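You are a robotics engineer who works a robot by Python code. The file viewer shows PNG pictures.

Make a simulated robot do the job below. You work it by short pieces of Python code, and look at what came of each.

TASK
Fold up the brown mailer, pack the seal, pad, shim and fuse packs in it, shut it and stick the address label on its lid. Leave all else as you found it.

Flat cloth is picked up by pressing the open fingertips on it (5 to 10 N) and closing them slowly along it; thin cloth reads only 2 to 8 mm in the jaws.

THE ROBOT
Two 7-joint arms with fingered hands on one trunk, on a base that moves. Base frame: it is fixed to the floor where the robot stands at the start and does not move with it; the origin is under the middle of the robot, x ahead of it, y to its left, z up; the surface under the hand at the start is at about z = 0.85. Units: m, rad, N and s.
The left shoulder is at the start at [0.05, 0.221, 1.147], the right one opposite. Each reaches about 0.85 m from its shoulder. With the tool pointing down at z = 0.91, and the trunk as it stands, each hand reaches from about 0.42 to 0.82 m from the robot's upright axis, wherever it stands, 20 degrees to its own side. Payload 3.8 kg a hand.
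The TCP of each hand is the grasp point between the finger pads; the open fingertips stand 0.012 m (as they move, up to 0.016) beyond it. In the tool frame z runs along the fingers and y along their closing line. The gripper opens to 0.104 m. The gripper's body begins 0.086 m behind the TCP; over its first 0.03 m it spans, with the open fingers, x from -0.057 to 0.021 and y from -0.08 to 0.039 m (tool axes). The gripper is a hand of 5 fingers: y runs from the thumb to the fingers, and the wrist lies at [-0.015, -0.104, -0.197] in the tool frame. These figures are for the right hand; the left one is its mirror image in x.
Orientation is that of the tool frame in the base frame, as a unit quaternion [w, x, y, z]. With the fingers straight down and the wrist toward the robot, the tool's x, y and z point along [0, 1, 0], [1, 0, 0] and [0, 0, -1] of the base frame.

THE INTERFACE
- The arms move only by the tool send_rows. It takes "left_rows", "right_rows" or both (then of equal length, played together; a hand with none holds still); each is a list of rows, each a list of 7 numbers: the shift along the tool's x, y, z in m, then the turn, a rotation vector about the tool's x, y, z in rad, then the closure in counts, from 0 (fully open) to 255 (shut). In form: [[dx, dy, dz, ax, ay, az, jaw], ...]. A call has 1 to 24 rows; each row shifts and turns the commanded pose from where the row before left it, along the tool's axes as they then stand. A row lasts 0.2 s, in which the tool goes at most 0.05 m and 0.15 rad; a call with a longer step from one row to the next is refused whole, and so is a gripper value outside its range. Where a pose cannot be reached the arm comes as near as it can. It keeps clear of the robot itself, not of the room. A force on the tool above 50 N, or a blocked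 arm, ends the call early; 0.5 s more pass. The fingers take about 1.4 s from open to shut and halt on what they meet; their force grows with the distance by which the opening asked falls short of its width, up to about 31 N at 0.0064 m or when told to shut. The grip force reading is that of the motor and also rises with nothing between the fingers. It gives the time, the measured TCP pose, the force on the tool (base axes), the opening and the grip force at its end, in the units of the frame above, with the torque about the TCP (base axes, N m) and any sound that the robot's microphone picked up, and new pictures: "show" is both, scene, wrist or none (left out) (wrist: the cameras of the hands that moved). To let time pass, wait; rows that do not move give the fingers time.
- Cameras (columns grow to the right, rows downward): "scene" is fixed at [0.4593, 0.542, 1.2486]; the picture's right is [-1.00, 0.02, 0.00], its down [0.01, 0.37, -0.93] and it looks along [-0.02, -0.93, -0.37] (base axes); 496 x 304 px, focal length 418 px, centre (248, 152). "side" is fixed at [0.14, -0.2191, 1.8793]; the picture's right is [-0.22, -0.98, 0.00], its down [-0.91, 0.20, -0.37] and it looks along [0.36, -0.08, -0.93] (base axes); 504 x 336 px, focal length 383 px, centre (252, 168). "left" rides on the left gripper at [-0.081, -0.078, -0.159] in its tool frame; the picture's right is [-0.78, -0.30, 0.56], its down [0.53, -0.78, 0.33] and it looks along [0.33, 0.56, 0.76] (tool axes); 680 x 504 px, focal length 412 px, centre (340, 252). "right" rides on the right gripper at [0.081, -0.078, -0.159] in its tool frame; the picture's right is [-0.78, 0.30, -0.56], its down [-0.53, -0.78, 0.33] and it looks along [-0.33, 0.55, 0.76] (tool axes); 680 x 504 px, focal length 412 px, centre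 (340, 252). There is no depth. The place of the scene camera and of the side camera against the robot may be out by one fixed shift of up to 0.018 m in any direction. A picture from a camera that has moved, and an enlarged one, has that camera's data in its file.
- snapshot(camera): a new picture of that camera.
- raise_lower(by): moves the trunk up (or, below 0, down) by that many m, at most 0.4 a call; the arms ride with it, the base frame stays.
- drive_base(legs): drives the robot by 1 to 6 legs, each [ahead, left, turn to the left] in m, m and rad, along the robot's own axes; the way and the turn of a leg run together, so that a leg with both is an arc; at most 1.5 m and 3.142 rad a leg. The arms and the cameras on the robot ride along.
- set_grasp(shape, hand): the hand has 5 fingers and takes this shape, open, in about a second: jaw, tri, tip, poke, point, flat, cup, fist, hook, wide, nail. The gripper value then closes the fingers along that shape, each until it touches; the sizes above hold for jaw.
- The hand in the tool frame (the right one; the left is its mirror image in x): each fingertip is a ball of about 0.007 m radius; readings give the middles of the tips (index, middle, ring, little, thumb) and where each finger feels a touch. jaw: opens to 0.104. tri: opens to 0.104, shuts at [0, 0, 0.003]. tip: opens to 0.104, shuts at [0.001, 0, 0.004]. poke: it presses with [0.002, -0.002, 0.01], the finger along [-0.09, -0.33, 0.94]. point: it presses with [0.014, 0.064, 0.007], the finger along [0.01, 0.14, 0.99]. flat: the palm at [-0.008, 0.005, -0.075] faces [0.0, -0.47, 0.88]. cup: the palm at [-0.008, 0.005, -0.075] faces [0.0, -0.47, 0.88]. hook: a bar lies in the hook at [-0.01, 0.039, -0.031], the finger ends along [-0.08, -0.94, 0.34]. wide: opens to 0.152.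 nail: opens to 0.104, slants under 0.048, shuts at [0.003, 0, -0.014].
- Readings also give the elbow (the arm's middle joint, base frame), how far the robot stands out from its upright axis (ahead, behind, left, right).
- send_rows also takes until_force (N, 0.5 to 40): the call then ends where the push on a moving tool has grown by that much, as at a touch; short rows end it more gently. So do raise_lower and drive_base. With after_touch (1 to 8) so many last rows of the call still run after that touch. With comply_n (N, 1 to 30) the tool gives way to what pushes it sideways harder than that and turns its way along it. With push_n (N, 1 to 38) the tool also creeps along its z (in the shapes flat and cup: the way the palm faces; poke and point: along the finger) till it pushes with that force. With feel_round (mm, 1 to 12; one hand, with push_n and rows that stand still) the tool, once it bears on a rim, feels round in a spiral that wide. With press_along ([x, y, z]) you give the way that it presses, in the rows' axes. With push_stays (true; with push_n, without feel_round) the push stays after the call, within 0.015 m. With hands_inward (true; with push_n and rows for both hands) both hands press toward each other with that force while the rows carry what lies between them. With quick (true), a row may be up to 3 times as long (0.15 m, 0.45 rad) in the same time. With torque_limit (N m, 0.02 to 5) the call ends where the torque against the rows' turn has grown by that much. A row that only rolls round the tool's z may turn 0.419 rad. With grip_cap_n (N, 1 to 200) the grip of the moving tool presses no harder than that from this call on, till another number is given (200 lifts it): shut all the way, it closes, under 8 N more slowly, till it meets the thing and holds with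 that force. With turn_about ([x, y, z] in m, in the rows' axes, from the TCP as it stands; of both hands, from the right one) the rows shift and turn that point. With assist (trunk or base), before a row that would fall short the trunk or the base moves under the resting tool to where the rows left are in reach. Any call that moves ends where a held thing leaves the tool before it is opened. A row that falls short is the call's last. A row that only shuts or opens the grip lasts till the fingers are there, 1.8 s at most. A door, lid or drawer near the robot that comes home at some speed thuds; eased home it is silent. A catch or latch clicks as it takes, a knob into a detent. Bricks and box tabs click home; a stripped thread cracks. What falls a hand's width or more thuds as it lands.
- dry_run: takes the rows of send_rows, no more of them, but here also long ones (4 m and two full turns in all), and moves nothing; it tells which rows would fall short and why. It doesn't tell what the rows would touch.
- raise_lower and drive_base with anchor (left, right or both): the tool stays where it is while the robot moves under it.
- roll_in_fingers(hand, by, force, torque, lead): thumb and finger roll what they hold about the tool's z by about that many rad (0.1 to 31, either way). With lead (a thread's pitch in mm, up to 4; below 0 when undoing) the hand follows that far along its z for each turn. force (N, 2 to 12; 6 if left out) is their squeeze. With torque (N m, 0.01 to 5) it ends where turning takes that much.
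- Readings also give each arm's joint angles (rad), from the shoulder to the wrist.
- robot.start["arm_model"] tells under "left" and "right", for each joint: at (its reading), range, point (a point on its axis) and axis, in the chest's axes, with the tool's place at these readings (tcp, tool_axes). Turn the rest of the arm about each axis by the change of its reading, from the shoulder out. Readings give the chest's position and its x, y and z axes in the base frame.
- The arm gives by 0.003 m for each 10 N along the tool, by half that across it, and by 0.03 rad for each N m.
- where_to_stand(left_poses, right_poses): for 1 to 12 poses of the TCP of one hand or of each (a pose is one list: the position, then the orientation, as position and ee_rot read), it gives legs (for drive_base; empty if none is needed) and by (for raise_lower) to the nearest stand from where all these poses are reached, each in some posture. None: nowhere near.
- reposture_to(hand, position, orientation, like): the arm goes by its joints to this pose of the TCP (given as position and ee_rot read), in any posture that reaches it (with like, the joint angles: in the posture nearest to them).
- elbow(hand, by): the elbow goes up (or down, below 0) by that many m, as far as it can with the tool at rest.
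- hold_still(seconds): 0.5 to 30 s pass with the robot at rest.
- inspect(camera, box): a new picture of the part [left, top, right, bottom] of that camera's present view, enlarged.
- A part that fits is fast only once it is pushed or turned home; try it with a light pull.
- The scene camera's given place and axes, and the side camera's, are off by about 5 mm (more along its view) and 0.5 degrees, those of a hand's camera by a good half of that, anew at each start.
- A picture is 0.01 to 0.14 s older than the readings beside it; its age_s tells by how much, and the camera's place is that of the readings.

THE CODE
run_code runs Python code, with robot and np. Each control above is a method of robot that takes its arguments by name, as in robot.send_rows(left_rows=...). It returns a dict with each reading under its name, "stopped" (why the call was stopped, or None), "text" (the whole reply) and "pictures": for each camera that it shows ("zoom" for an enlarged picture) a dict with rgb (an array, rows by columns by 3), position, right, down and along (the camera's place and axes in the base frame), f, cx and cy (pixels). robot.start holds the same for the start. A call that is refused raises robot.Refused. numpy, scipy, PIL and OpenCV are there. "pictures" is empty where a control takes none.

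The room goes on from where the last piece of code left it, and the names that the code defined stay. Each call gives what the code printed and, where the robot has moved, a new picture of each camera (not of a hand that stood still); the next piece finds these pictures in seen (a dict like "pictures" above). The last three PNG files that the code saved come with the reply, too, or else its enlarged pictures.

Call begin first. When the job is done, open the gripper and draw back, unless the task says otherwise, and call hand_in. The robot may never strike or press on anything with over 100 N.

Request:
begin()

```text
The code runs in /workdir/runs/start0.
time: 0.0
left_position: [0.5875, 0.1022, 1.1166]
left_ee_rot: [-0.001, 0.707, 0.707, 0.0]
left_contact_force: [-0.4, 0.4, 0.2]
left_moment: [-0.02, 0.0, -0.01]
left_finger_gap: 0.1037
left_gripper_force: 0.1
left_shape: jaw
left_fingertips: [[-0.0057, 0.0578, 0.0037], [0.0108, 0.0591, 0.0042], [0.0277, 0.0602, 0.0003], [0.0438, 0.057, -0.0197], [0.0005, -0.0594, 0.0024]]
left_joint angles: [1.426, 0.342, -0.663, 1.602, 0.66, -1.906, 0.675]
left_elbow: [0.3295, 0.3048, 1.0891]
right_position: [0.4383, -0.3616, 1.1456]
right_ee_rot: [0.0, 0.706, 0.708, 0.0]
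right_contact_force: [-1.1, -0.5, 0.6]
right_moment: [-0.03, -0.02, -0.01]
right_finger_gap: 0.1036
right_gripper_force: 0.2
right_shape: jaw
right_fingertips: [[0.0056, 0.0583, 0.0031], [-0.0114, 0.0587, 0.0042], [-0.0278, 0.0588, -0.0006], [-0.0434, 0.0576, -0.0187], [-0.0004, -0.0593, 0.002]]
right_joint angles: [0.974, 1.199, -0.047, 2.03, 1.3, -1.862, 0.463]
right_elbow: [0.1489, -0.4923, 1.0985]
trunk travel left (down, up): [-0.225, 0.231]
robot x, y, heading: [-0.0003, 0.0014, -0.002]
stands out: [0.663, 0.33, 0.377, 0.568]
chest position: [0.0109, 0.0002, 1.1527]
chest axes: [[0.99, 0.0, -0.1411], [0.0, 1.0, 0.0001], [0.1411, -0.0001, 0.99]]
at 0 s; pictures: scene, right, left, side
```

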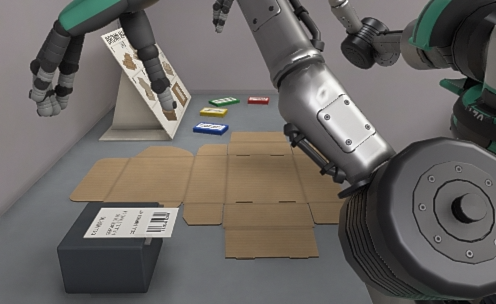

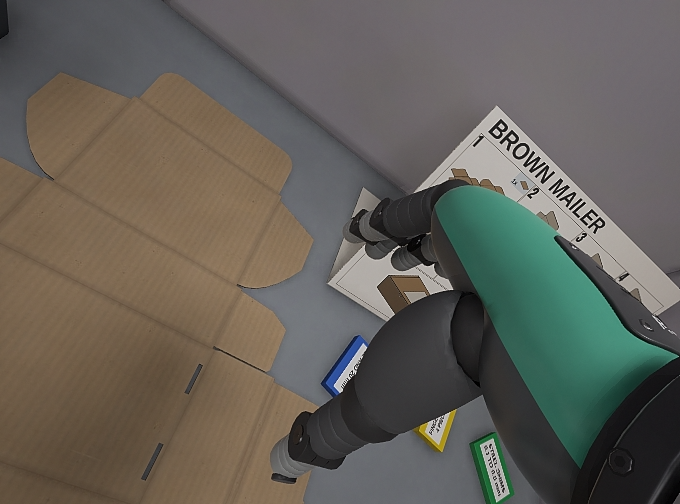

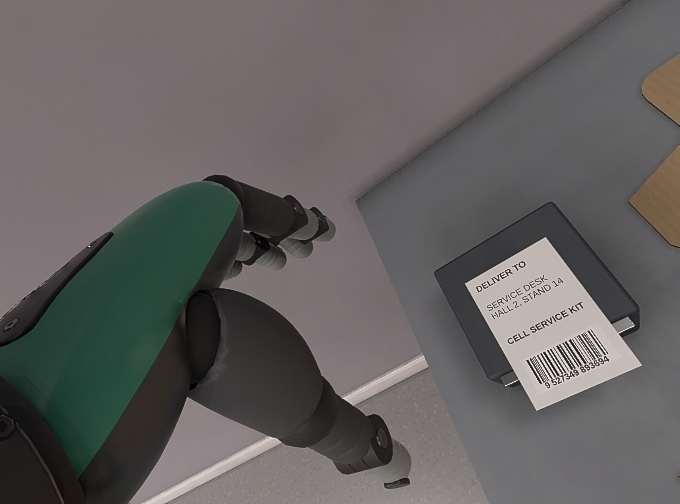

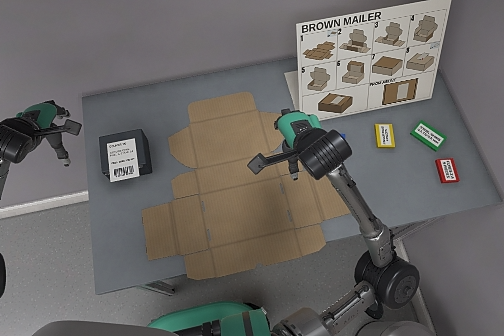

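```python
from PIL import Image
import json
def save(p,name,scale=1):
    im=Image.fromarray(np.asarray(p['rgb']).astype(np.uint8))
    if scale!=1: im=im.resize((int(im.width*scale),int(im.height*scale)),Image.LANCZOS)
    im.save(name)
r=robot.inspect(camera='side',box=[290,0,460,125])
print(r['text'])
z=r['pictures']['zoom']; print({k:v for k,v in z.items() if k!='rgb'}, z['rgb'].shape)
save(z,'a.png')
r=robot.inspect(camera='side',box=[340,100,480,200])
save(r['pictures']['zoom'],'b.png')
r=robot.inspect(camera='side',box=[130,80,370,290])
save(r['pictures']['zoom'],'c.png')
print(robot.start.keys())
print(robot.start['arm_model'])
```

```text
2.69 times; it has an f, cx and cy of its own
{'position': array([ 0.14  , -0.2191,  1.8793]), 'right': array([-0.2196, -0.9756,  0.    ]), 'down': array([-0.907 ,  0.2042, -0.3683]), 'along': array([ 0.3593, -0.0809, -0.9297]), 'f': 1029.7, 'cx': -78.6, 'cy': 451.6, 'age_s': 0.089} (336, 504, 3)
dict_keys(['stopped', 'text', 'time', 'left_position', 'left_ee_rot', 'left_contact_force', 'left_moment', 'left_finger_gap', 'left_gripper_force', 'left_shape', 'left_fingertips', 'left_joint angles', 'left_elbow', 'right_position', 'right_ee_rot', 'right_contact_force', 'right_moment', 'right_finger_gap', 'right_gripper_force', 'right_shape', 'right_fingertips', 'right_joint angles', 'right_elbow', 'trunk travel left (down, up)', 'robot x, y, heading', 'stands out', 'chest position', 'chest axes', 'pictures', 'arm_model'])
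{'left': {'at': [1.42663, 0.34139, -0.66357, 1.60274, 0.66026, -1.90573, 0.67579], 'range': [[-1.15192, 2.96706], [-0.40143, 2.56563], [-2.56563, 2.56563], [0.03491, 2.51327], [-2.86234, 2.86234], [-2.00713, 2.00713], [-3.00197, 3.00197]], 'point': [[0.0397, 0.1522, 0.0002], [0.0397, 0.2212, 0.0002], [0.1214, 0.2505, -0.0116], [0.3214, 0.3018, -0.017], [0.3794, 0.2491, 0.0588], [0.4434, 0.1174, 0.227], [0.4824, 0.1174, 0.1882]], 'axis': [[0.0, -1.0, 0.0001], [0.1433, 0.0001, 0.9897], [-0.9326, -0.3348, 0.1351], [0.1728, -0.7424, -0.6473], [-0.2871, 0.5907, -0.7541], [-0.4414, -0.7803, -0.4431], [-0.7085, 0.0001, 0.7057]], 'slides': [False, False, False, False, False, False, False], 'tcp': [0.5746, 0.1024, 0.0465], 'tool_axes': [[-0.0001, 1.0, -0.0002], [0.99, 0.0001, 0.1412], [0.1412, -0.0001, -0.99]]}, 'right': {'at': [0.97459, 1.19817, -0.04625, 2.03069, 1.3001, -1.86279, 0.46321], 'range': [[-1.15192, 2.96706], [-0.40143, 2.56563], [-2.56563, 2.56563], [0.03491, 2.51327], [-2.86234, 2.86234], [-2.00713, 2.00713], [-3.00197, 3.00197]], 'point': [[0.0397, -0.152, 0.0002], [0.0397, -0.221, 0.0002], [0.0661, -0.3026, -0.0177], [0.1453, -0.4925, -0.0357], [0.2032, -0.472, 0.0544], [0.2925, -0.3764, 0.235], [0.3315, -0.3764, 0.1962]], 'axis': [[0.0, -1.0, 0.0001], [-0.5613, -0.0001, -0.8276], [0.3013, -0.9314, -0.2043], [-0.744, -0.3636, 0.5606], [0.4007, 0.4286, 0.8098], [0.3162, -0.8942, 0.3168], [0.7081, 0.0003, -0.7061]], 'slides': [False, False, False, False, False, False, False], 'tcp': [0.4236, -0.3614, 0.0544], 'tool_axes': [[-0.0009, 1.0, -0.0005], [0.9901, 0.0009, 0.1406], [0.1406, -0.0003, -0.9901]]}}
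at 0 s; pictures: a.png, b.png, c.png
```

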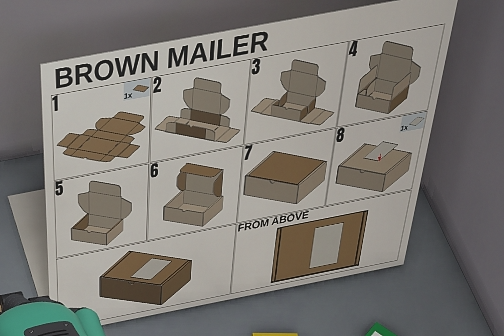

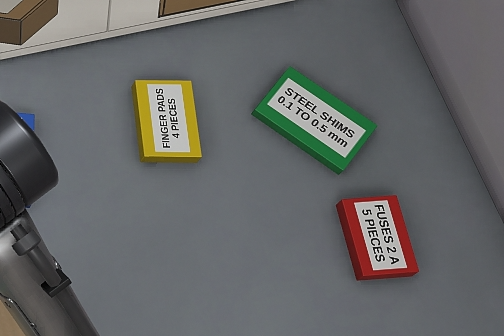

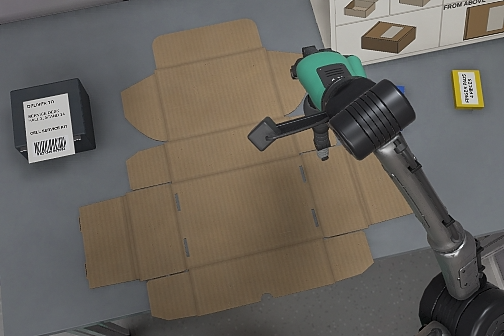

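```python
ims=[]
for box in ([300,25,375,75],[360,10,445,66],[300,55,385,112],[365,40,440,106]):
    r=robot.inspect(camera='side',box=box)
    ims.append(np.asarray(r['pictures']['zoom']['rgb']))
    print(ims[-1].shape, r['text'])
for i in range(3):
    pass
Image.fromarray(ims[0]).resize((1008,672),Image.LANCZOS).save('a.png')
Image.fromarray(ims[1]).resize((1008,672),Image.LANCZOS).save('b.png')
Image.fromarray(np.vstack([ims[2],ims[3]])).resize((806,1075),Image.LANCZOS).save('c.png')
```

```text
(336, 504, 3) 6.72 times; it has an f, cx and cy of its own
(336, 504, 3) 5.93 times; it has an f, cx and cy of its own
(336, 504, 3) 5.89 times; it has an f, cx and cy of its own
(336, 504, 3) 5.09 times; it has an f, cx and cy of its own
at 0 s; pictures: a.png, b.png, c.png
```

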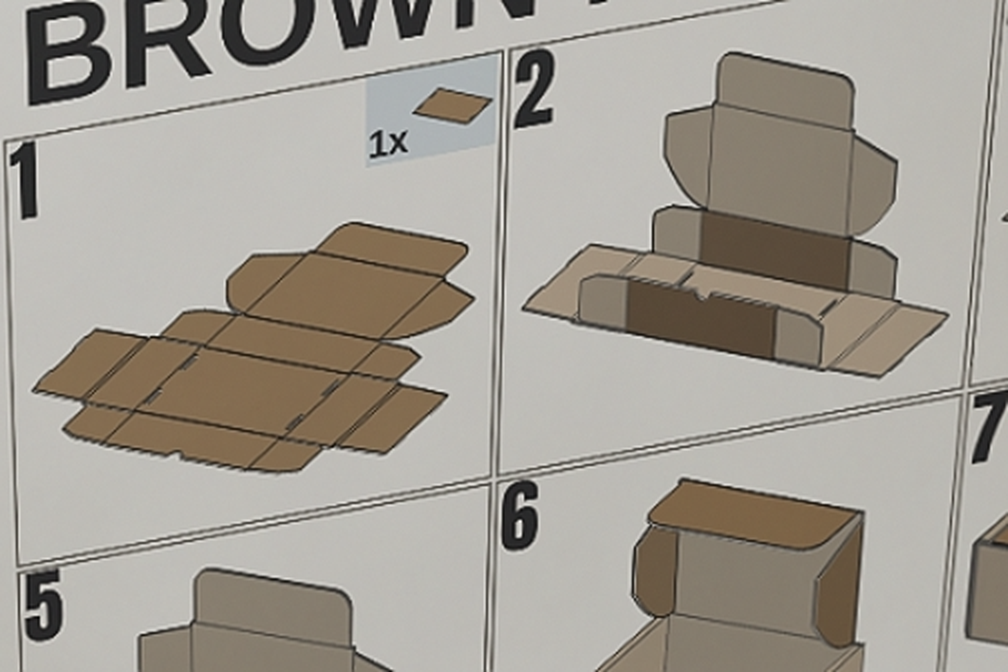

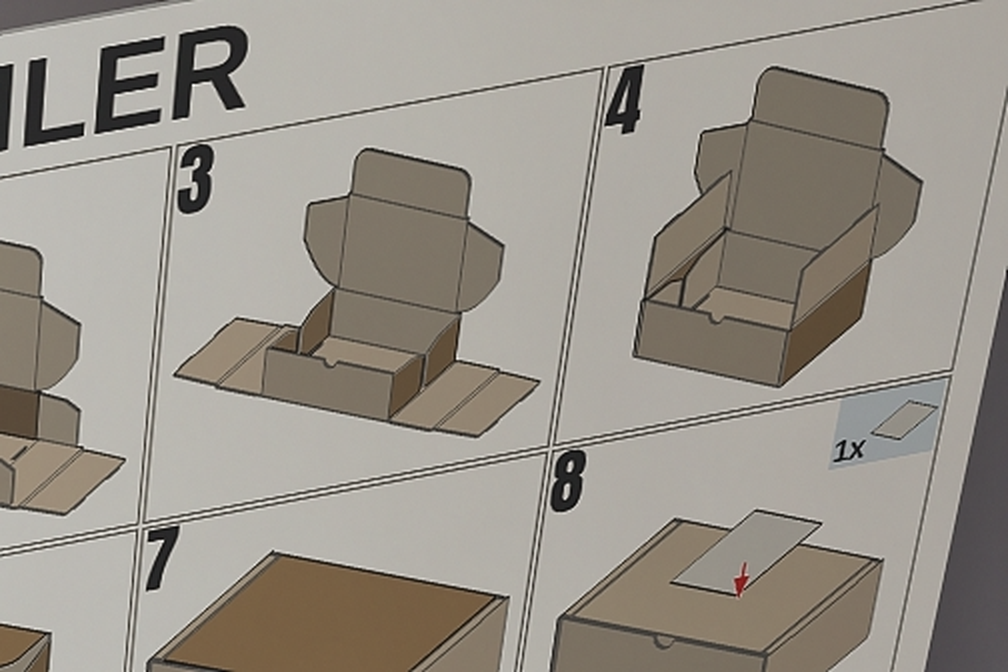

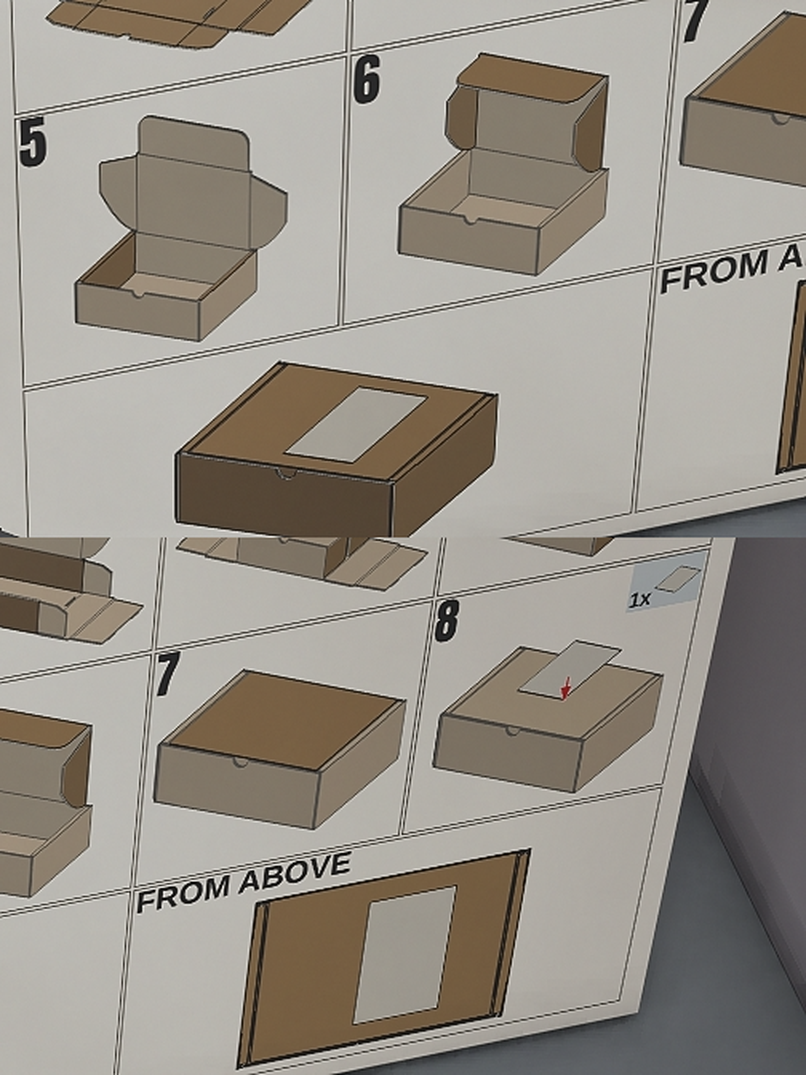

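```python
import time
from scipy.spatial.transform import Rotation as Rot
import cv2
np.set_printoptions(precision=4,suppress=True,linewidth=150)
def ray(p,u,v):
    d=np.array(p['along'])+np.array(p['right'])*(u-p['cx'])/p['f']+np.array(p['down'])*(v-p['cy'])/p['f']
    return np.array(p['position']),d/np.linalg.norm(d)
def onz(p,u,v,z=0.85):
    o,d=ray(p,u,v); return o+d*(z-o[2])/d[2]
def proj(p,X):
    X=np.asarray(X,float)-np.array(p['position'])
    zz=X@np.array(p['along'])
    return np.stack([p['cx']+p['f']*(X@np.array(p['right']))/zz,p['cy']+p['f']*(X@np.array(p['down']))/zz],-1)
def tri(obs):
    A=np.zeros((3,3));b=np.zeros(3)
    for p,u,v in obs:
        o,d=ray(p,u,v);M=np.eye(3)-np.outer(d,d);A+=M;b+=M@o
    X=np.linalg.solve(A,b)
    return X,[float(np.linalg.norm(np.cross(X-ray(p,u,v)[0],ray(p,u,v)[1]))) for p,u,v in obs]
def ortho(p,x0,x1,y0,y1,z=0.85,res=0.0005,grid=0.05):
    # top view: up = +x, left = +y
    xs=np.arange(x1,x0,-res);ys=np.arange(y1,y0,-res)
    Xg,Yg=np.meshgrid(xs,ys,indexing='ij')
    uv=proj(p,np.stack([Xg,Yg,np.full_like(Xg,z)],-1)).astype(np.float32)
    im=cv2.remap(np.asarray(p['rgb']).astype(np.uint8),uv[...,0]-0.5,uv[...,1]-0.5,cv2.INTER_CUBIC)
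    im=np.ascontiguousarray(im)
    if grid:
        ov=im.copy()
        for x in np.arange(np.ceil(x0/grid)*grid,x1,grid):
            r_=int(round((x1-x)/res));cv2.line(ov,(0,r_),(im.shape[1],r_),(0,255,255),1)
        for y in np.arange(np.ceil(y0/grid)*grid,y1,grid):
            c=int(round((y1-y)/res));cv2.line(ov,(c,0),(c,im.shape[0]),(0,255,255),1)
        im=cv2.addWeighted(ov,0.3,im,0.7,0)
        for x in np.arange(np.ceil(x0/grid)*grid,x1,grid):
            r_=int(round((x1-x)/res));cv2.putText(im,'%.2f'%x,(2,r_-2),0,0.4,(255,255,0),1)
        for y in np.arange(np.ceil(y0/grid)*grid,y1,grid):
            c=int(round((y1-y)/res));cv2.putText(im,'%.2f'%y,(c+2,12),0,0.4,(255,255,0),1)
    return im
S0=robot.start['pictures']
Image.fromarray(ortho(S0['side'],0.2,0.95,-1.0,0.25,res=0.001)).save('a.png')
Image.fromarray(ortho(S0['right'],0.3,0.85,-0.85,-0.1,res=0.0007)).save('b.png')
Image.fromarray(ortho(S0['scene'],0.25,0.85,-0.6,0.15,res=0.0007)).save('c.png')
print(robot.start['text'])
```

```text
time: 0.0
left_position: [0.5875, 0.1022, 1.1166]
left_ee_rot: [-0.001, 0.707, 0.707, 0.0]
left_contact_force: [-0.4, 0.4, 0.2]
left_moment: [-0.02, 0.0, -0.01]
left_finger_gap: 0.1037
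left_gripper_force: 0.1
left_shape: jaw
left_fingertips: [[-0.0057, 0.0578, 0.0037], [0.0108, 0.0591, 0.0042], [0.0277, 0.0602, 0.0003], [0.0438, 0.057, -0.0197], [0.0005, -0.0594, 0.0024]]
left_joint angles: [1.426, 0.342, -0.663, 1.602, 0.66, -1.906, 0.675]
left_elbow: [0.3295, 0.3048, 1.0891]
right_position: [0.4383, -0.3616, 1.1456]
right_ee_rot: [0.0, 0.706, 0.708, 0.0]
right_contact_force: [-1.1, -0.5, 0.6]
right_moment: [-0.03, -0.02, -0.01]
right_finger_gap: 0.1036
right_gripper_force: 0.2
right_shape: jaw
right_fingertips: [[0.0056, 0.0583, 0.0031], [-0.0114, 0.0587, 0.0042], [-0.0278, 0.0588, -0.0006], [-0.0434, 0.0576, -0.0187], [-0.0004, -0.0593, 0.002]]
right_joint angles: [0.974, 1.199, -0.047, 2.03, 1.3, -1.862, 0.463]
right_elbow: [0.1489, -0.4923, 1.0985]
trunk travel left (down, up): [-0.225, 0.231]
robot x, y, heading: [-0.0003, 0.0014, -0.002]
stands out: [0.663, 0.33, 0.377, 0.568]
chest position: [0.0109, 0.0002, 1.1527]
chest axes: [[0.99, 0.0, -0.1411], [0.0, 1.0, 0.0001], [0.1411, -0.0001, 0.99]]
at 0 s; pictures: a.png, b.png, c.png
```

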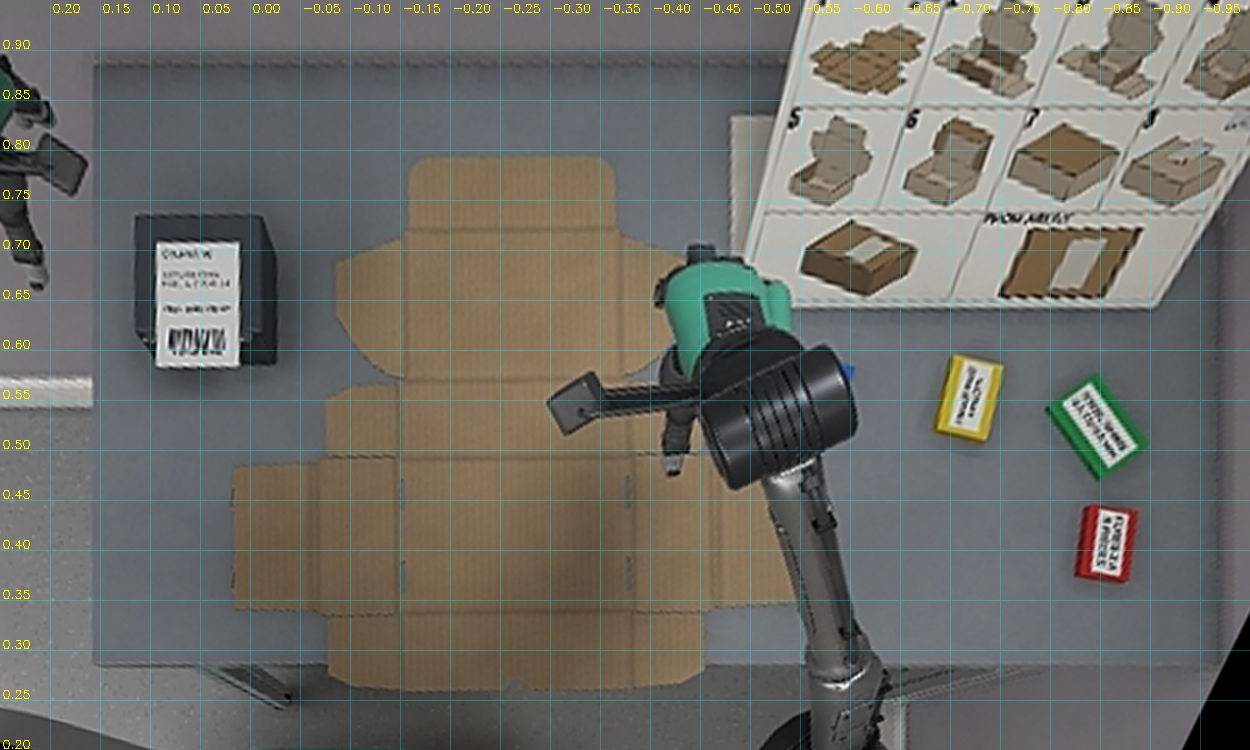

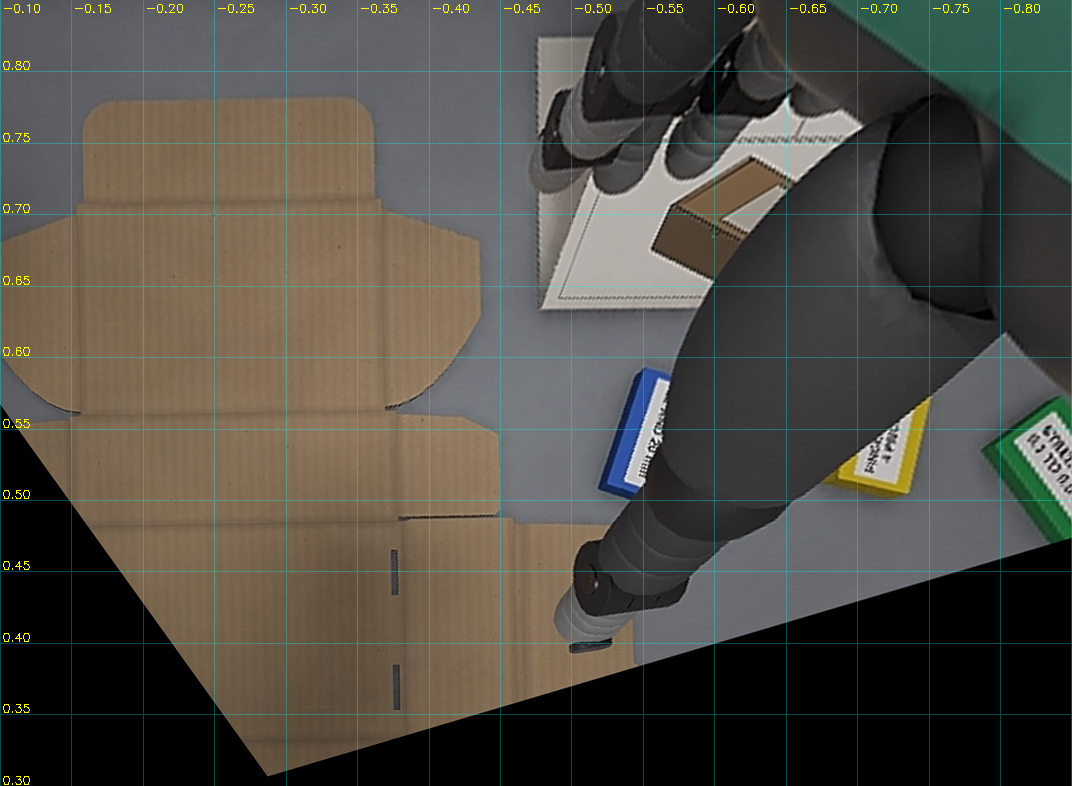

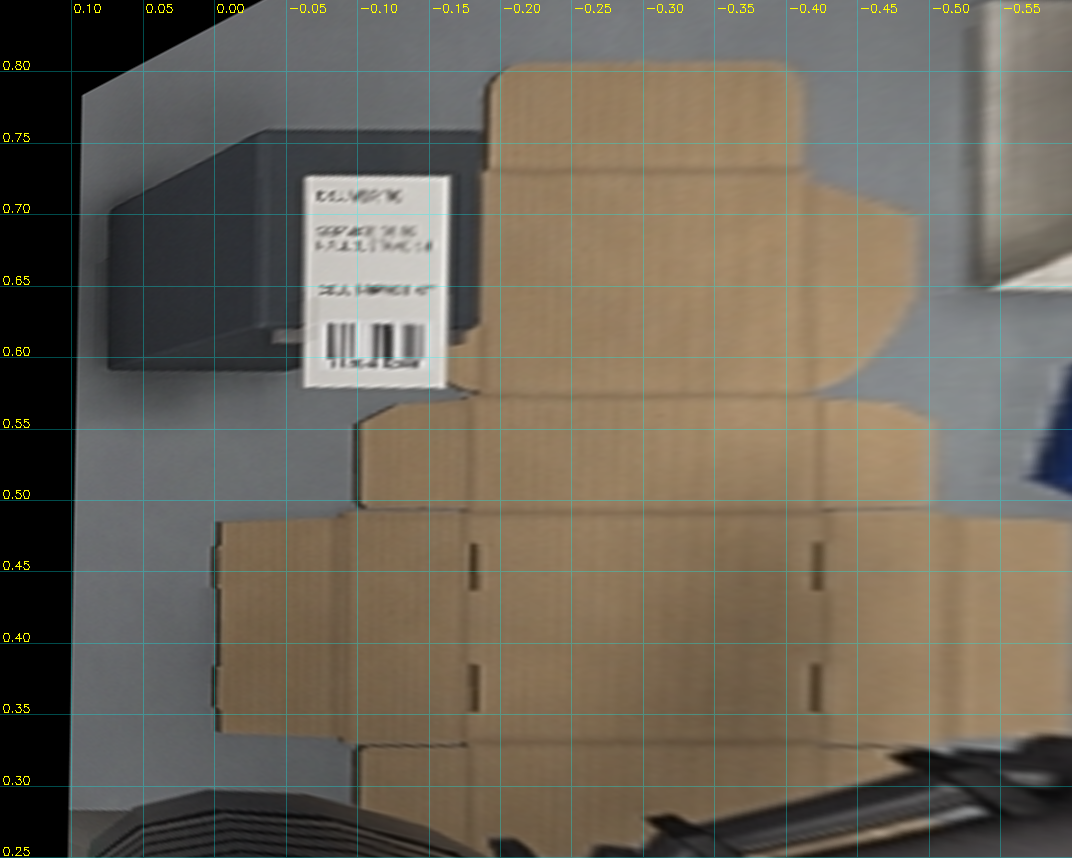

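```python
L=dict(robot.start)
CMD={}
JAW={'left':0,'right':0}
def q2R(q): return Rot.from_quat([q[1],q[2],q[3],q[0]]).as_matrix()
def R2q(R):
    q=Rot.from_matrix(R).as_quat(); return [float(q[3]),float(q[0]),float(q[1]),float(q[2])]
def pose(h): return np.array(L[h+'_position'],float),q2R(L[h+'_ee_rot'])
def upd(r):
    for k,v in r.items():
        if k!='pictures': L[k]=v
    return r
def summ(hs=('left','right')):
    print('t',L['time'],'stopped:',L.get('stopped'))
    for h in hs:
        p,R=pose(h)
        print(' ',h,p,'z',R[:,2].round(2),'y',R[:,1].round(2),'F',L[h+'_contact_force'],'gap',L[h+'_finger_gap'],'gf',L[h+'_gripper_force'],L[h+'_shape'])
    for ln in L['text'].split('\n'):
        k=ln.split(':')[0]
        if not any(k==s or k in('left_'+s,'right_'+s) for s in ('time','position','ee_rot','contact_force','moment','finger_gap','gripper_force','shape','fingertips','joint angles','elbow','trunk travel left (down, up)','robot x, y, heading','stands out','chest position','chest axes')):
            print('  >',ln)
r=upd(robot.raise_lower(by=0.15)); print(r['text'])
r=upd(robot.drive_base(legs=[[-0.15,0,0],[0,-0.265,0]])); print(r['text'])
```

```text
time: 2.4
left_position: [0.588, 0.1024, 1.2661]
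left_ee_rot: [-0.001, 0.707, 0.707, -0.001]
left_contact_force: [-0.1, 0.0, 0.4]
left_moment: [0.02, 0.01, -0.02]
left_finger_gap: 0.1037
left_gripper_force: 0.2
left_shape: jaw
left_fingertips: [[-0.0057, 0.0578, 0.0037], [0.0108, 0.0591, 0.0042], [0.0277, 0.0602, 0.0003], [0.0438, 0.057, -0.0197], [0.0005, -0.0594, 0.0024]]
left_joint angles: [1.26, 0.199, -0.534, 1.447, 0.466, -1.874, 0.517]
left_elbow: [0.2978, 0.2644, 1.2327]
right_position: [0.439, -0.3614, 1.2966]
right_ee_rot: [-0.002, 0.706, 0.708, 0.0]
right_contact_force: [1.0, -0.3, -0.2]
right_moment: [0.01, -0.03, 0.03]
right_finger_gap: 0.1036
right_gripper_force: 0.0
right_shape: jaw
right_fingertips: [[0.0056, 0.0583, 0.0031], [-0.0114, 0.0587, 0.0042], [-0.0278, 0.0588, -0.0006], [-0.0434, 0.0576, -0.0187], [-0.0004, -0.0593, 0.002]]
right_joint angles: [0.956, 1.122, -0.183, 1.934, 1.21, -1.84, 0.421]
right_elbow: [0.1378, -0.4812, 1.2506]
trunk travel left (down, up): [-0.375, 0.081]
robot x, y, heading: [-0.0003, 0.0014, -0.002]
stands out: [0.663, 0.33, 0.336, 0.558]
chest position: [-0.0246, -0.0002, 1.3047]
chest axes: [[0.9998, 0.0, -0.0196], [0.0, 1.0, 0.0001], [0.0196, -0.0001, 0.9998]]
time: 5.8
left_position: [0.4369, -0.1561, 1.2662]
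left_ee_rot: [-0.001, 0.705, 0.709, -0.002]
left_contact_force: [0.6, 0.7, -0.8]
left_moment: [-0.02, 0.02, 0.0]
left_finger_gap: 0.1037
left_gripper_force: 0.0
left_shape: jaw
left_fingertips: [[-0.0057, 0.0578, 0.0037], [0.0108, 0.0591, 0.0042], [0.0277, 0.0602, 0.0003], [0.0438, 0.057, -0.0197], [0.0005, -0.0594, 0.0024]]
left_joint angles: [1.264, 0.199, -0.534, 1.443, 0.466, -1.874, 0.515]
left_elbow: [0.1466, 0.0017, 1.2374]
right_position: [0.2896, -0.6214, 1.2965]
right_ee_rot: [0.0, 0.705, 0.71, -0.001]
right_contact_force: [-0.2, 0.3, 0.3]
right_moment: [-0.04, 0.01, 0.0]
right_finger_gap: 0.1036
right_gripper_force: 0.0
right_shape: jaw
right_fingertips: [[0.0056, 0.0583, 0.0031], [-0.0114, 0.0587, 0.0042], [-0.0278, 0.0588, -0.0006], [-0.0434, 0.0576, -0.0187], [-0.0004, -0.0593, 0.002]]
right_joint angles: [0.96, 1.121, -0.183, 1.932, 1.21, -1.843, 0.421]
right_elbow: [-0.0077, -0.7435, 1.2495]
trunk travel left (down, up): [-0.375, 0.082]
robot x, y, heading: [-0.1535, -0.2657, 0.0]
stands out: [0.663, 0.328, 0.34, 0.555]
chest position: [-0.1745, -0.262, 1.306]
chest axes: [[0.9998, 0.0047, -0.0193], [-0.0047, 1.0, -0.0022], [0.0193, 0.0023, 0.9998]]
at 6 s; pictures: scene, right, left, side
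```

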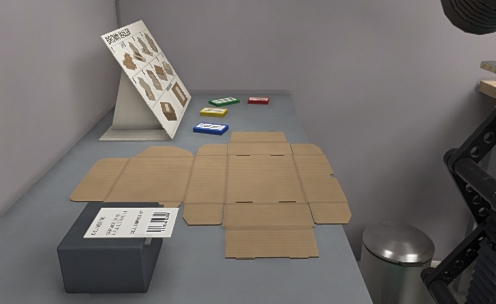

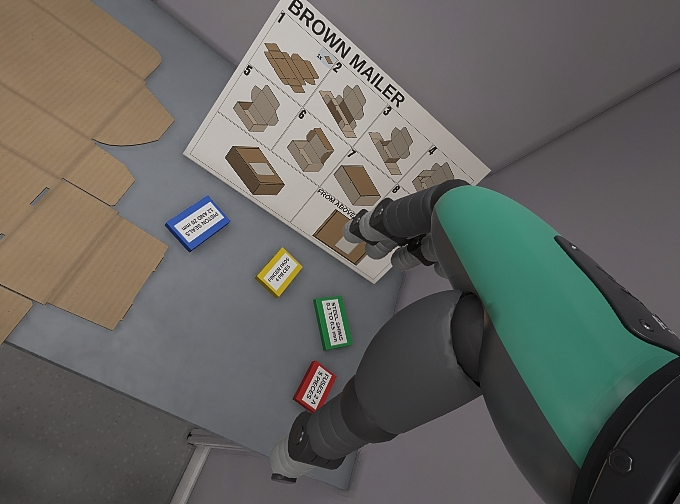

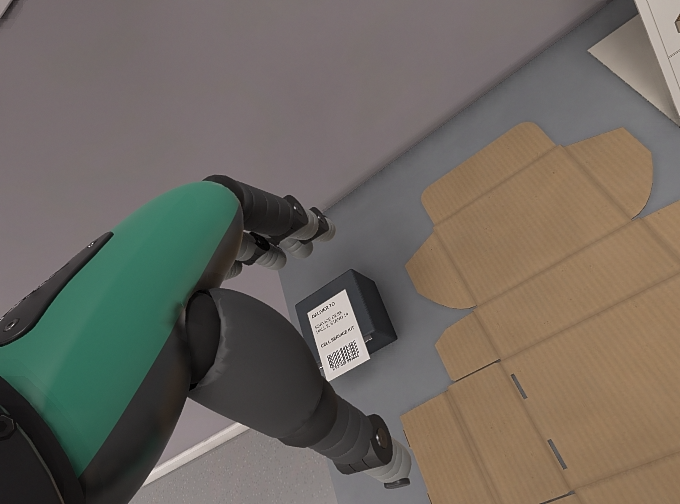

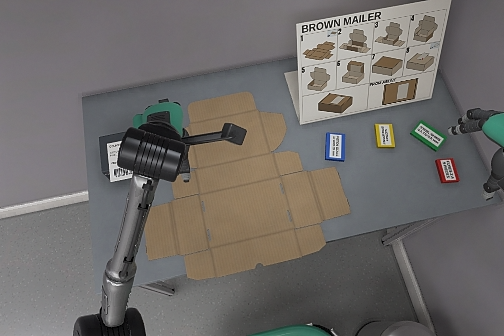

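```python
S1={k:dict(v) for k,v in seen.items()}
r=robot.inspect(camera='scene',box=[200,195,360,270]); save(r['pictures']['zoom'],'a.png',2)
r=robot.inspect(camera='scene',box=[60,125,240,235]); save(r['pictures']['zoom'],'b.png',2)
r=robot.inspect(camera='right',box=[0,140,240,350]); save(r['pictures']['zoom'],'c.png',1.5)
```

```text
at 6 s; pictures: a.png, b.png, c.png
```

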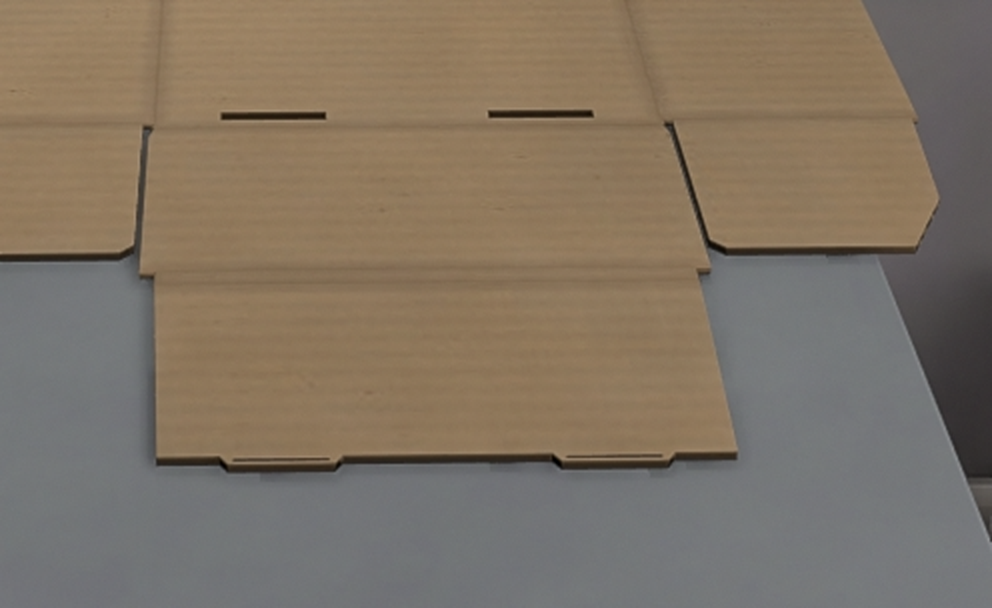

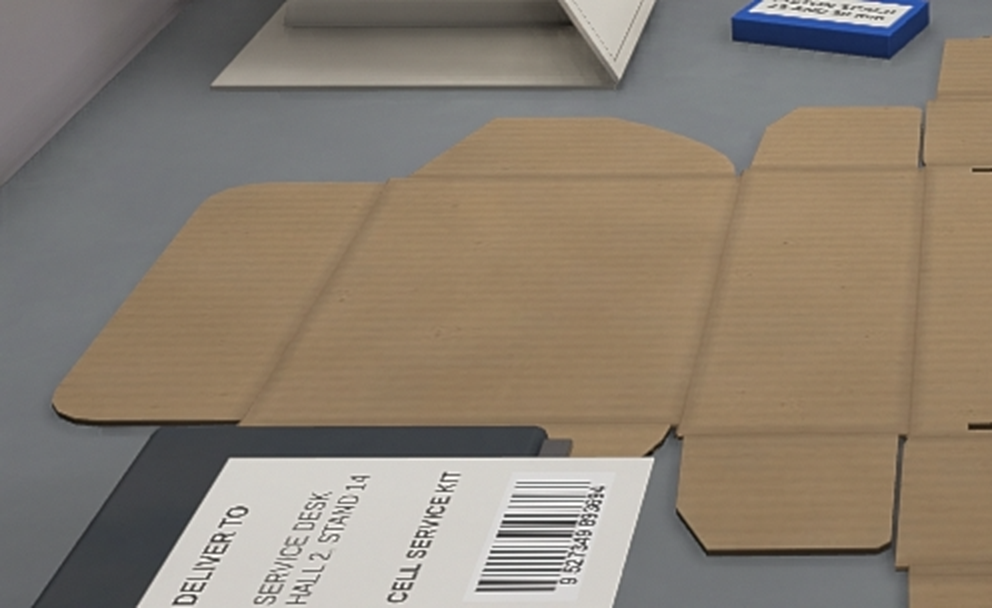

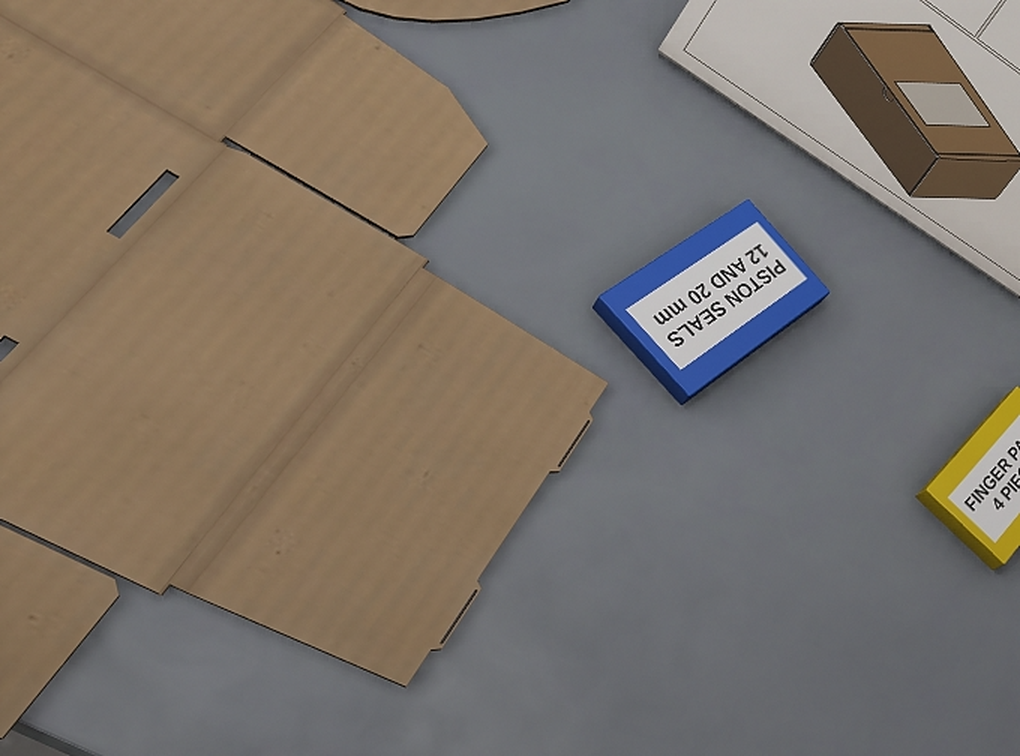

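```python
from scipy.optimize import least_squares
AM=robot.start['arm_model']
def fk(h,q):
    m=AM[h];R=np.eye(3);t=np.zeros(3);pts=[]
    for i in range(7):
        a=np.array(m['axis'][i]);a=a/np.linalg.norm(a);c=np.array(m['point'][i])
        pts.append(R@c+t)
        Ri=Rot.from_rotvec(a*(q[i]-m['at'][i])).as_matrix()
        t=t+R@(c-Ri@c);R=R@Ri
    C=np.array(L['chest axes']).T;c0=np.array(L['chest position'])
    p=C@(R@np.array(m['tcp'])+t)+c0
    return p,C@R@np.array(m['tool_axes']).T,[C@x+c0 for x in pts]
for h in ('left','right'):
    p,R,pts=fk(h,L[h+'_joint angles']);print(p,pose(h)[0],Rot.from_matrix(R.T@pose(h)[1]).as_rotvec(),pts[3],L[h+'_elbow'])
def ik(h,p,R,q0=None,shift=np.zeros(3),w=0.002):
    q0=np.array(L[h+'_joint angles'] if q0 is None else q0,float)
    rg=np.array(AM[h]['range']);lo=rg[:,0]+0.03;hi=rg[:,1]-0.03
    def f(q):
        pp,RR,_=fk(h,q)
        return np.r_[pp+shift-p,0.3*Rot.from_matrix(R.T@RR).as_rotvec(),w*(q-q0)]
    s=least_squares(f,np.clip(q0,lo+1e-4,hi-1e-4),bounds=(lo,hi),max_nfev=60)
    e=f(s.x);return s.x,np.linalg.norm(e[:3]),np.linalg.norm(e[3:6])/0.3
RD=np.array([[0,1,0],[1,0,0],[0,0,-1.]]).T   # fingers down, wrist toward robot
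def Rx(d): return Rot.from_euler('x',d,degrees=True).as_matrix()
def Ry(d): return Rot.from_euler('y',d,degrees=True).as_matrix()
def Rz(d): return Rot.from_euler('z',d,degrees=True).as_matrix()
def A(*a): return np.array(a,float)
def slerp(R0,R1,s): return R0@Rot.from_rotvec(s*Rot.from_matrix(R0.T@R1).as_rotvec()).as_matrix()
def cur(h):
    return CMD[h] if h in CMD else pose(h)
def nsteps(a,b,step,astep):
    return max(1,int(np.ceil(np.linalg.norm(b[0]-a[0])/step-1e-6)),int(np.ceil(Rot.from_matrix(a[1].T@b[1]).magnitude()/astep-1e-6)))
def plan(W,step,astep,start=None):
    hs=list(W);n=max(len(W[h]) for h in hs)
    W={h:list(W[h])+[W[h][-1]]*(n-len(W[h])) for h in hs}
    prev={h:(start[h] if start else cur(h)) for h in hs};P={h:[prev[h]] for h in hs}
    for i in range(n):
        k=max(nsteps(prev[h],W[h][i],step,astep) for h in hs)
        for h in hs:
            a,b=prev[h],W[h][i]
            for j in range(1,k+1):
                P[h].append((a[0]+(np.array(b[0])-a[0])*j/k,slerp(a[1],b[1],j/k)))
            prev[h]=(np.array(b[0],float),b[1])
    return P
def torows(P,jaw):
    return [[float(x) for x in np.r_[a[1].T@(b[0]-a[0]),Rot.from_matrix(a[1].T@b[1]).as_rotvec()]]+[jaw] for a,b in zip(P[:-1],P[1:])]
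def go(left=None,right=None,step=0.03,astep=0.12,jl=None,jr=None,hold=0,quiet=False,**kw):
    W={}
    if left is not None: W['left']=left if isinstance(left,list) else [left]
    if right is not None: W['right']=right if isinstance(right,list) else [right]
    if jl is not None: JAW['left']=jl
    if jr is not None: JAW['right']=jr
    P=plan(W,step,astep)
    for h in P: P[h]+= [P[h][-1]]*hold
    n=len(next(iter(P.values())))-1
    for i in range(0,n,24):
        args={h+'_rows':torows(P[h][i:i+25],JAW[h]) for h in P}
        r=upd(robot.send_rows(**args,**kw))
        if r['stopped'] or 'push_n' in kw or 'comply_n' in kw:
            for h in P: CMD.pop(h,None)
            if r['stopped']: break
        else:
            for h in P: CMD[h]=P[h][min(i+24,n)]
    if not quiet:
        summ(list(P))
        for h in P:
            e=pose(h)[0]-P[h][-1][0];ea=Rot.from_matrix(P[h][-1][1].T@pose(h)[1]).magnitude()
            print('   err',h,(e*1000).round(1),'mm',round(np.degrees(ea),1),'deg  q',L[h+'_joint angles'])
    return r
def dry(left=None,right=None):
    W={}
    if left is not None: W['left']=left if isinstance(left,list) else [left]
    if right is not None: W['right']=right if isinstance(right,list) else [right]
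    P=plan(W,10,3.0)
    r=robot.dry_run(**{h+'_rows':torows(P[h],JAW[h]) for h in P})
    print(r['text']);return r
def shape(h,s):
    r=upd(robot.set_grasp(shape=s,hand=h));JAW[h]=0
    print(h,s,L[h+'_fingertips'],L[h+'_finger_gap'],r['stopped']);return r
def tips(h):
    p,R=pose(h);return p+np.array(L[h+'_fingertips'])@R.T
def snap(c): return robot.snapshot(camera=c)['pictures'][c]
def zoom(c,box): return robot.inspect(camera=c,box=[int(b) for b in box])['pictures']['zoom']
dry(left=(A(0.42,-0.2,0.95),RD),right=(A(0.42,-0.45,0.95),RD))
for s in ('point','poke','nail','tip','hook','flat','fist','tri'):
    shape('left',s)
shape('left','point')
```

```text
[ 0.4359 -0.1564  1.2688] [ 0.4369 -0.1561  1.2662] [ 0.001   0.0014 -0.0006] [0.1461 0.0035 1.2365] [0.1466, 0.0017, 1.2374]
[ 0.2892 -0.6213  1.2987] [ 0.2896 -0.6214  1.2965] [-0.001  -0.0017 -0.0011] [-0.0089 -0.743   1.2524] [-0.0077, -0.7435, 1.2495]
every row is in reach
left fingertips at the last pose, as now bent (base frame): [[0.477, -0.209, 0.948], [0.478, -0.192, 0.947], [0.479, -0.175, 0.951], [0.476, -0.16, 0.97], [0.36, -0.203, 0.949]]
right fingertips at the last pose, as now bent (base frame): [[0.478, -0.446, 0.947], [0.479, -0.463, 0.946], [0.479, -0.48, 0.95], [0.477, -0.495, 0.969], [0.361, -0.452, 0.948]]
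left point [[-0.0144, 0.0627, 0.0016], [0.0086, -0.0075, -0.0533], [0.0246, -0.0117, -0.0577], [0.037, -0.0107, -0.0601], [-0.0199, 0.0329, -0.0273]] 0.0002 None
left poke [[-0.0013, 0.0049, 0.004], [0.0093, -0.004, -0.0439], [0.0243, -0.0077, -0.0497], [0.0385, -0.0078, -0.0561], [-0.0123, 0.0013, -0.0392]] 0.0002 None
left nail [[-0.001, 0.0559, 0.0031], [0.009, -0.0042, -0.0473], [0.0248, -0.0068, -0.0542], [0.036, -0.0093, -0.0607], [0.0001, -0.0566, 0.0024]] 0.0961 None
left tip [[-0.0016, 0.0572, 0.0034], [0.009, -0.0042, -0.0473], [0.0248, -0.0068, -0.0542], [0.0356, -0.0092, -0.062], [0.0005, -0.0596, 0.0011]] 0.1005 None
left hook [[-0.0077, 0.0359, -0.0146], [0.0106, 0.0389, -0.0085], [0.0281, 0.0331, -0.0154], [0.0483, 0.0251, -0.0288], [-0.049, 0.0496, -0.0425]] 0.0398 None
left flat [[-0.0117, 0.0929, -0.0204], [0.011, 0.1029, -0.0171], [0.0318, 0.0945, -0.0184], [0.0543, 0.0698, -0.0308], [-0.0418, 0.0539, -0.046]] 0.0958 None
left fist [[-0.0052, -0.0047, -0.0562], [0.0096, -0.0083, -0.0524], [0.0253, -0.0099, -0.0577], [0.0381, -0.0108, -0.0604], [-0.0211, 0.021, -0.0191]] 0.0001 None
left tri [[-0.0091, 0.0538, 0.0039], [0.0092, 0.0549, 0.0046], [0.025, -0.0081, -0.0565], [0.0362, -0.0086, -0.0625], [-0.0031, -0.056, 0.0026]] 0.0942 None
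left point [[-0.0143, 0.0655, -0.0009], [0.01, -0.0082, -0.0512], [0.0247, -0.0107, -0.0593], [0.0378, -0.0098, -0.0613], [-0.019, 0.034, -0.028]] 0.0 None
at 17 s; pictures: scene, left, side
```

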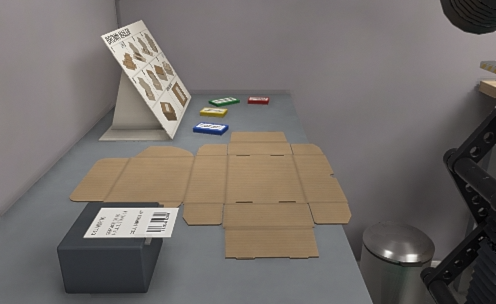

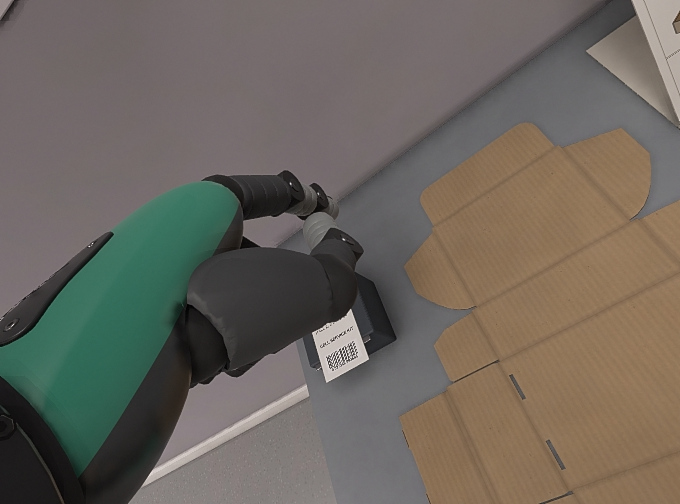

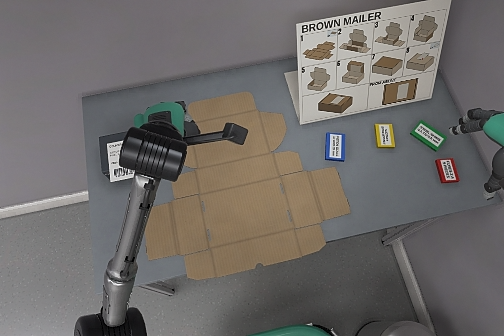

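```python
go(left=(A(0.42,-0.05,1.0),RD))
def planeview(p,O,ex,ey,r0,r1,s0,s1,res=0.0005,grid=0.02):
    # columns along ex (r0..r1), rows along -ey (s1..s0)
    rs=np.arange(r0,r1,res);ss=np.arange(s1,s0,-res)
    Sg,Rg=np.meshgrid(ss,rs,indexing='ij')
    uv=proj(p,O+Rg[...,None]*ex+Sg[...,None]*ey).astype(np.float32)
    im=np.ascontiguousarray(cv2.remap(np.asarray(p['rgb']).astype(np.uint8),uv[...,0]-0.5,uv[...,1]-0.5,cv2.INTER_CUBIC))
    ov=im.copy()
    for x in np.arange(np.ceil(r0/grid)*grid,r1,grid):
        c=int(round((x-r0)/res));cv2.line(ov,(c,0),(c,im.shape[0]),(0,255,255),1)
    for y in np.arange(np.ceil(s0/grid)*grid,s1,grid):
        c=int(round((s1-y)/res));cv2.line(ov,(0,c),(im.shape[1],c),(0,255,255),1)
    im=cv2.addWeighted(ov,0.25,im,0.75,0)
    for x in np.arange(np.ceil(r0/grid)*grid,r1,grid):
        c=int(round((x-r0)/res));cv2.putText(im,'%d'%round(x*1000),(c+1,10),0,0.33,(255,255,0),1)
    for y in np.arange(np.ceil(s0/grid)*grid,s1,grid):
        c=int(round((s1-y)/res));cv2.putText(im,'%d'%round(y*1000),(1,c-1),0,0.33,(255,255,0),1)
    return im
def zoomat(c,X,half):
    p=seen_or(c);uv=proj(p,X);d=(np.array(X)-p['position'])@p['along'];h=half*p['f']/d
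    H,W=p['rgb'].shape[:2]
    return zoom(c,[max(0,uv[0]-h*W/H),max(0,uv[1]-h),min(W,uv[0]+h*W/H),min(H,uv[1]+h)])
def seen_or(c): return S1[c] if c in('scene','side') else snap(c)
def handpic(h,label):
    p,R=pose(h)
    z=zoomat('scene',p+A(0,0,0.06),0.11)
    im=planeview(z,p,A(-1,0,0),A(0,0,1),-0.12,0.10,-0.03,0.17,res=0.0006)
    cv2.putText(im,label,(200,30),0,0.7,(255,0,0),2);return im
ims=[]
for s,j in (('point',0),('poke',0),('nail',0),('nail',150),('nail',255),('tip',255),('jaw',255),('hook',0),('flat',0)):
    if L['left_shape']!=s: shape('left',s)
    if j: go(left=cur('left'),jl=j,hold=1,quiet=True); print(s,j,L['left_fingertips'],L['left_finger_gap'])
    ims.append(handpic('left',s+str(j)))
Image.fromarray(np.vstack([np.hstack(ims[i:i+3]) for i in (0,3,6)])).save('a.png')
```

```text
t 19.2 stopped: None
  left [ 0.4194 -0.0464  1.0015] z [-0.01 -0.   -1.  ] y [ 1.    0.   -0.01] F [-0.3, -0.2, -0.2] gap 0.0961 gf 0.1 point
  > left joints allow a turn about the tool's z of: [1.92, -2.094]
   err left [-0.6  3.6  1.5] mm 0.4 deg  q [0.588, 0.517, -0.449, 1.658, 0.436, -1.365, 0.442]
left poke [[-0.0018, 0.0048, 0.0043], [0.0091, -0.0039, -0.0424], [0.0251, -0.0072, -0.0499], [0.0385, -0.0074, -0.0556], [-0.0109, 0.0002, -0.0384]] 0.0 None
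left nail [[-0.0002, 0.0541, 0.0041], [0.0095, -0.0041, -0.047], [0.0254, -0.0068, -0.0551], [0.0369, -0.0076, -0.0618], [0.0007, -0.057, 0.0021]] 0.0944 None
nail 150 [[-0.002, 0.0275, -0.014], [0.0095, -0.0041, -0.047], [0.0254, -0.0068, -0.0551], [0.0357, -0.0083, -0.062], [-0.0005, -0.0287, -0.0144]] 0.0416
nail 255 [[-0.0038, 0.0029, -0.0135], [0.0095, -0.0039, -0.0477], [0.0242, -0.0068, -0.0559], [0.0365, -0.0081, -0.0628], [-0.0035, -0.0066, -0.0147]] 0.0001
left tip [[-0.0001, 0.053, 0.0044], [0.009, -0.004, -0.0467], [0.0242, -0.0068, -0.0559], [0.0362, -0.0083, -0.0611], [0.0005, -0.0551, 0.003]] 0.0934 None
tip 255 [[-0.0003, 0.0308, 0.0043], [0.009, -0.004, -0.0467], [0.0242, -0.0068, -0.0559], [0.0362, -0.0083, -0.0611], [0.0001, -0.0084, 0.0027]] 0.0255
left jaw [[-0.0051, 0.0553, 0.0043], [0.0107, 0.0514, 0.0049], [0.029, 0.0537, 0.0014], [0.0441, 0.0457, -0.0138], [0.0001, -0.056, 0.003]] 0.0935 None
jaw 255 [[-0.0079, 0.0032, 0.0044], [0.0116, 0.0011, 0.002], [0.0274, 0.0031, -0.0002], [0.0432, 0.0057, -0.013], [0.0012, 0.0012, 0.0005]] 0.0002
left hook [[-0.0069, 0.0357, -0.0152], [0.0105, 0.0395, -0.0077], [0.0282, 0.0328, -0.0152], [0.0466, 0.024, -0.0293], [-0.0486, 0.0486, -0.0423]] 0.0404 None
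left flat [[-0.0111, 0.0919, -0.0205], [0.0115, 0.1005, -0.0144], [0.0319, 0.0931, -0.0194], [0.0547, 0.071, -0.0318], [-0.0421, 0.0562, -0.046]] 0.096 None
at 40 s; pictures: scene, left, side, a.png
```

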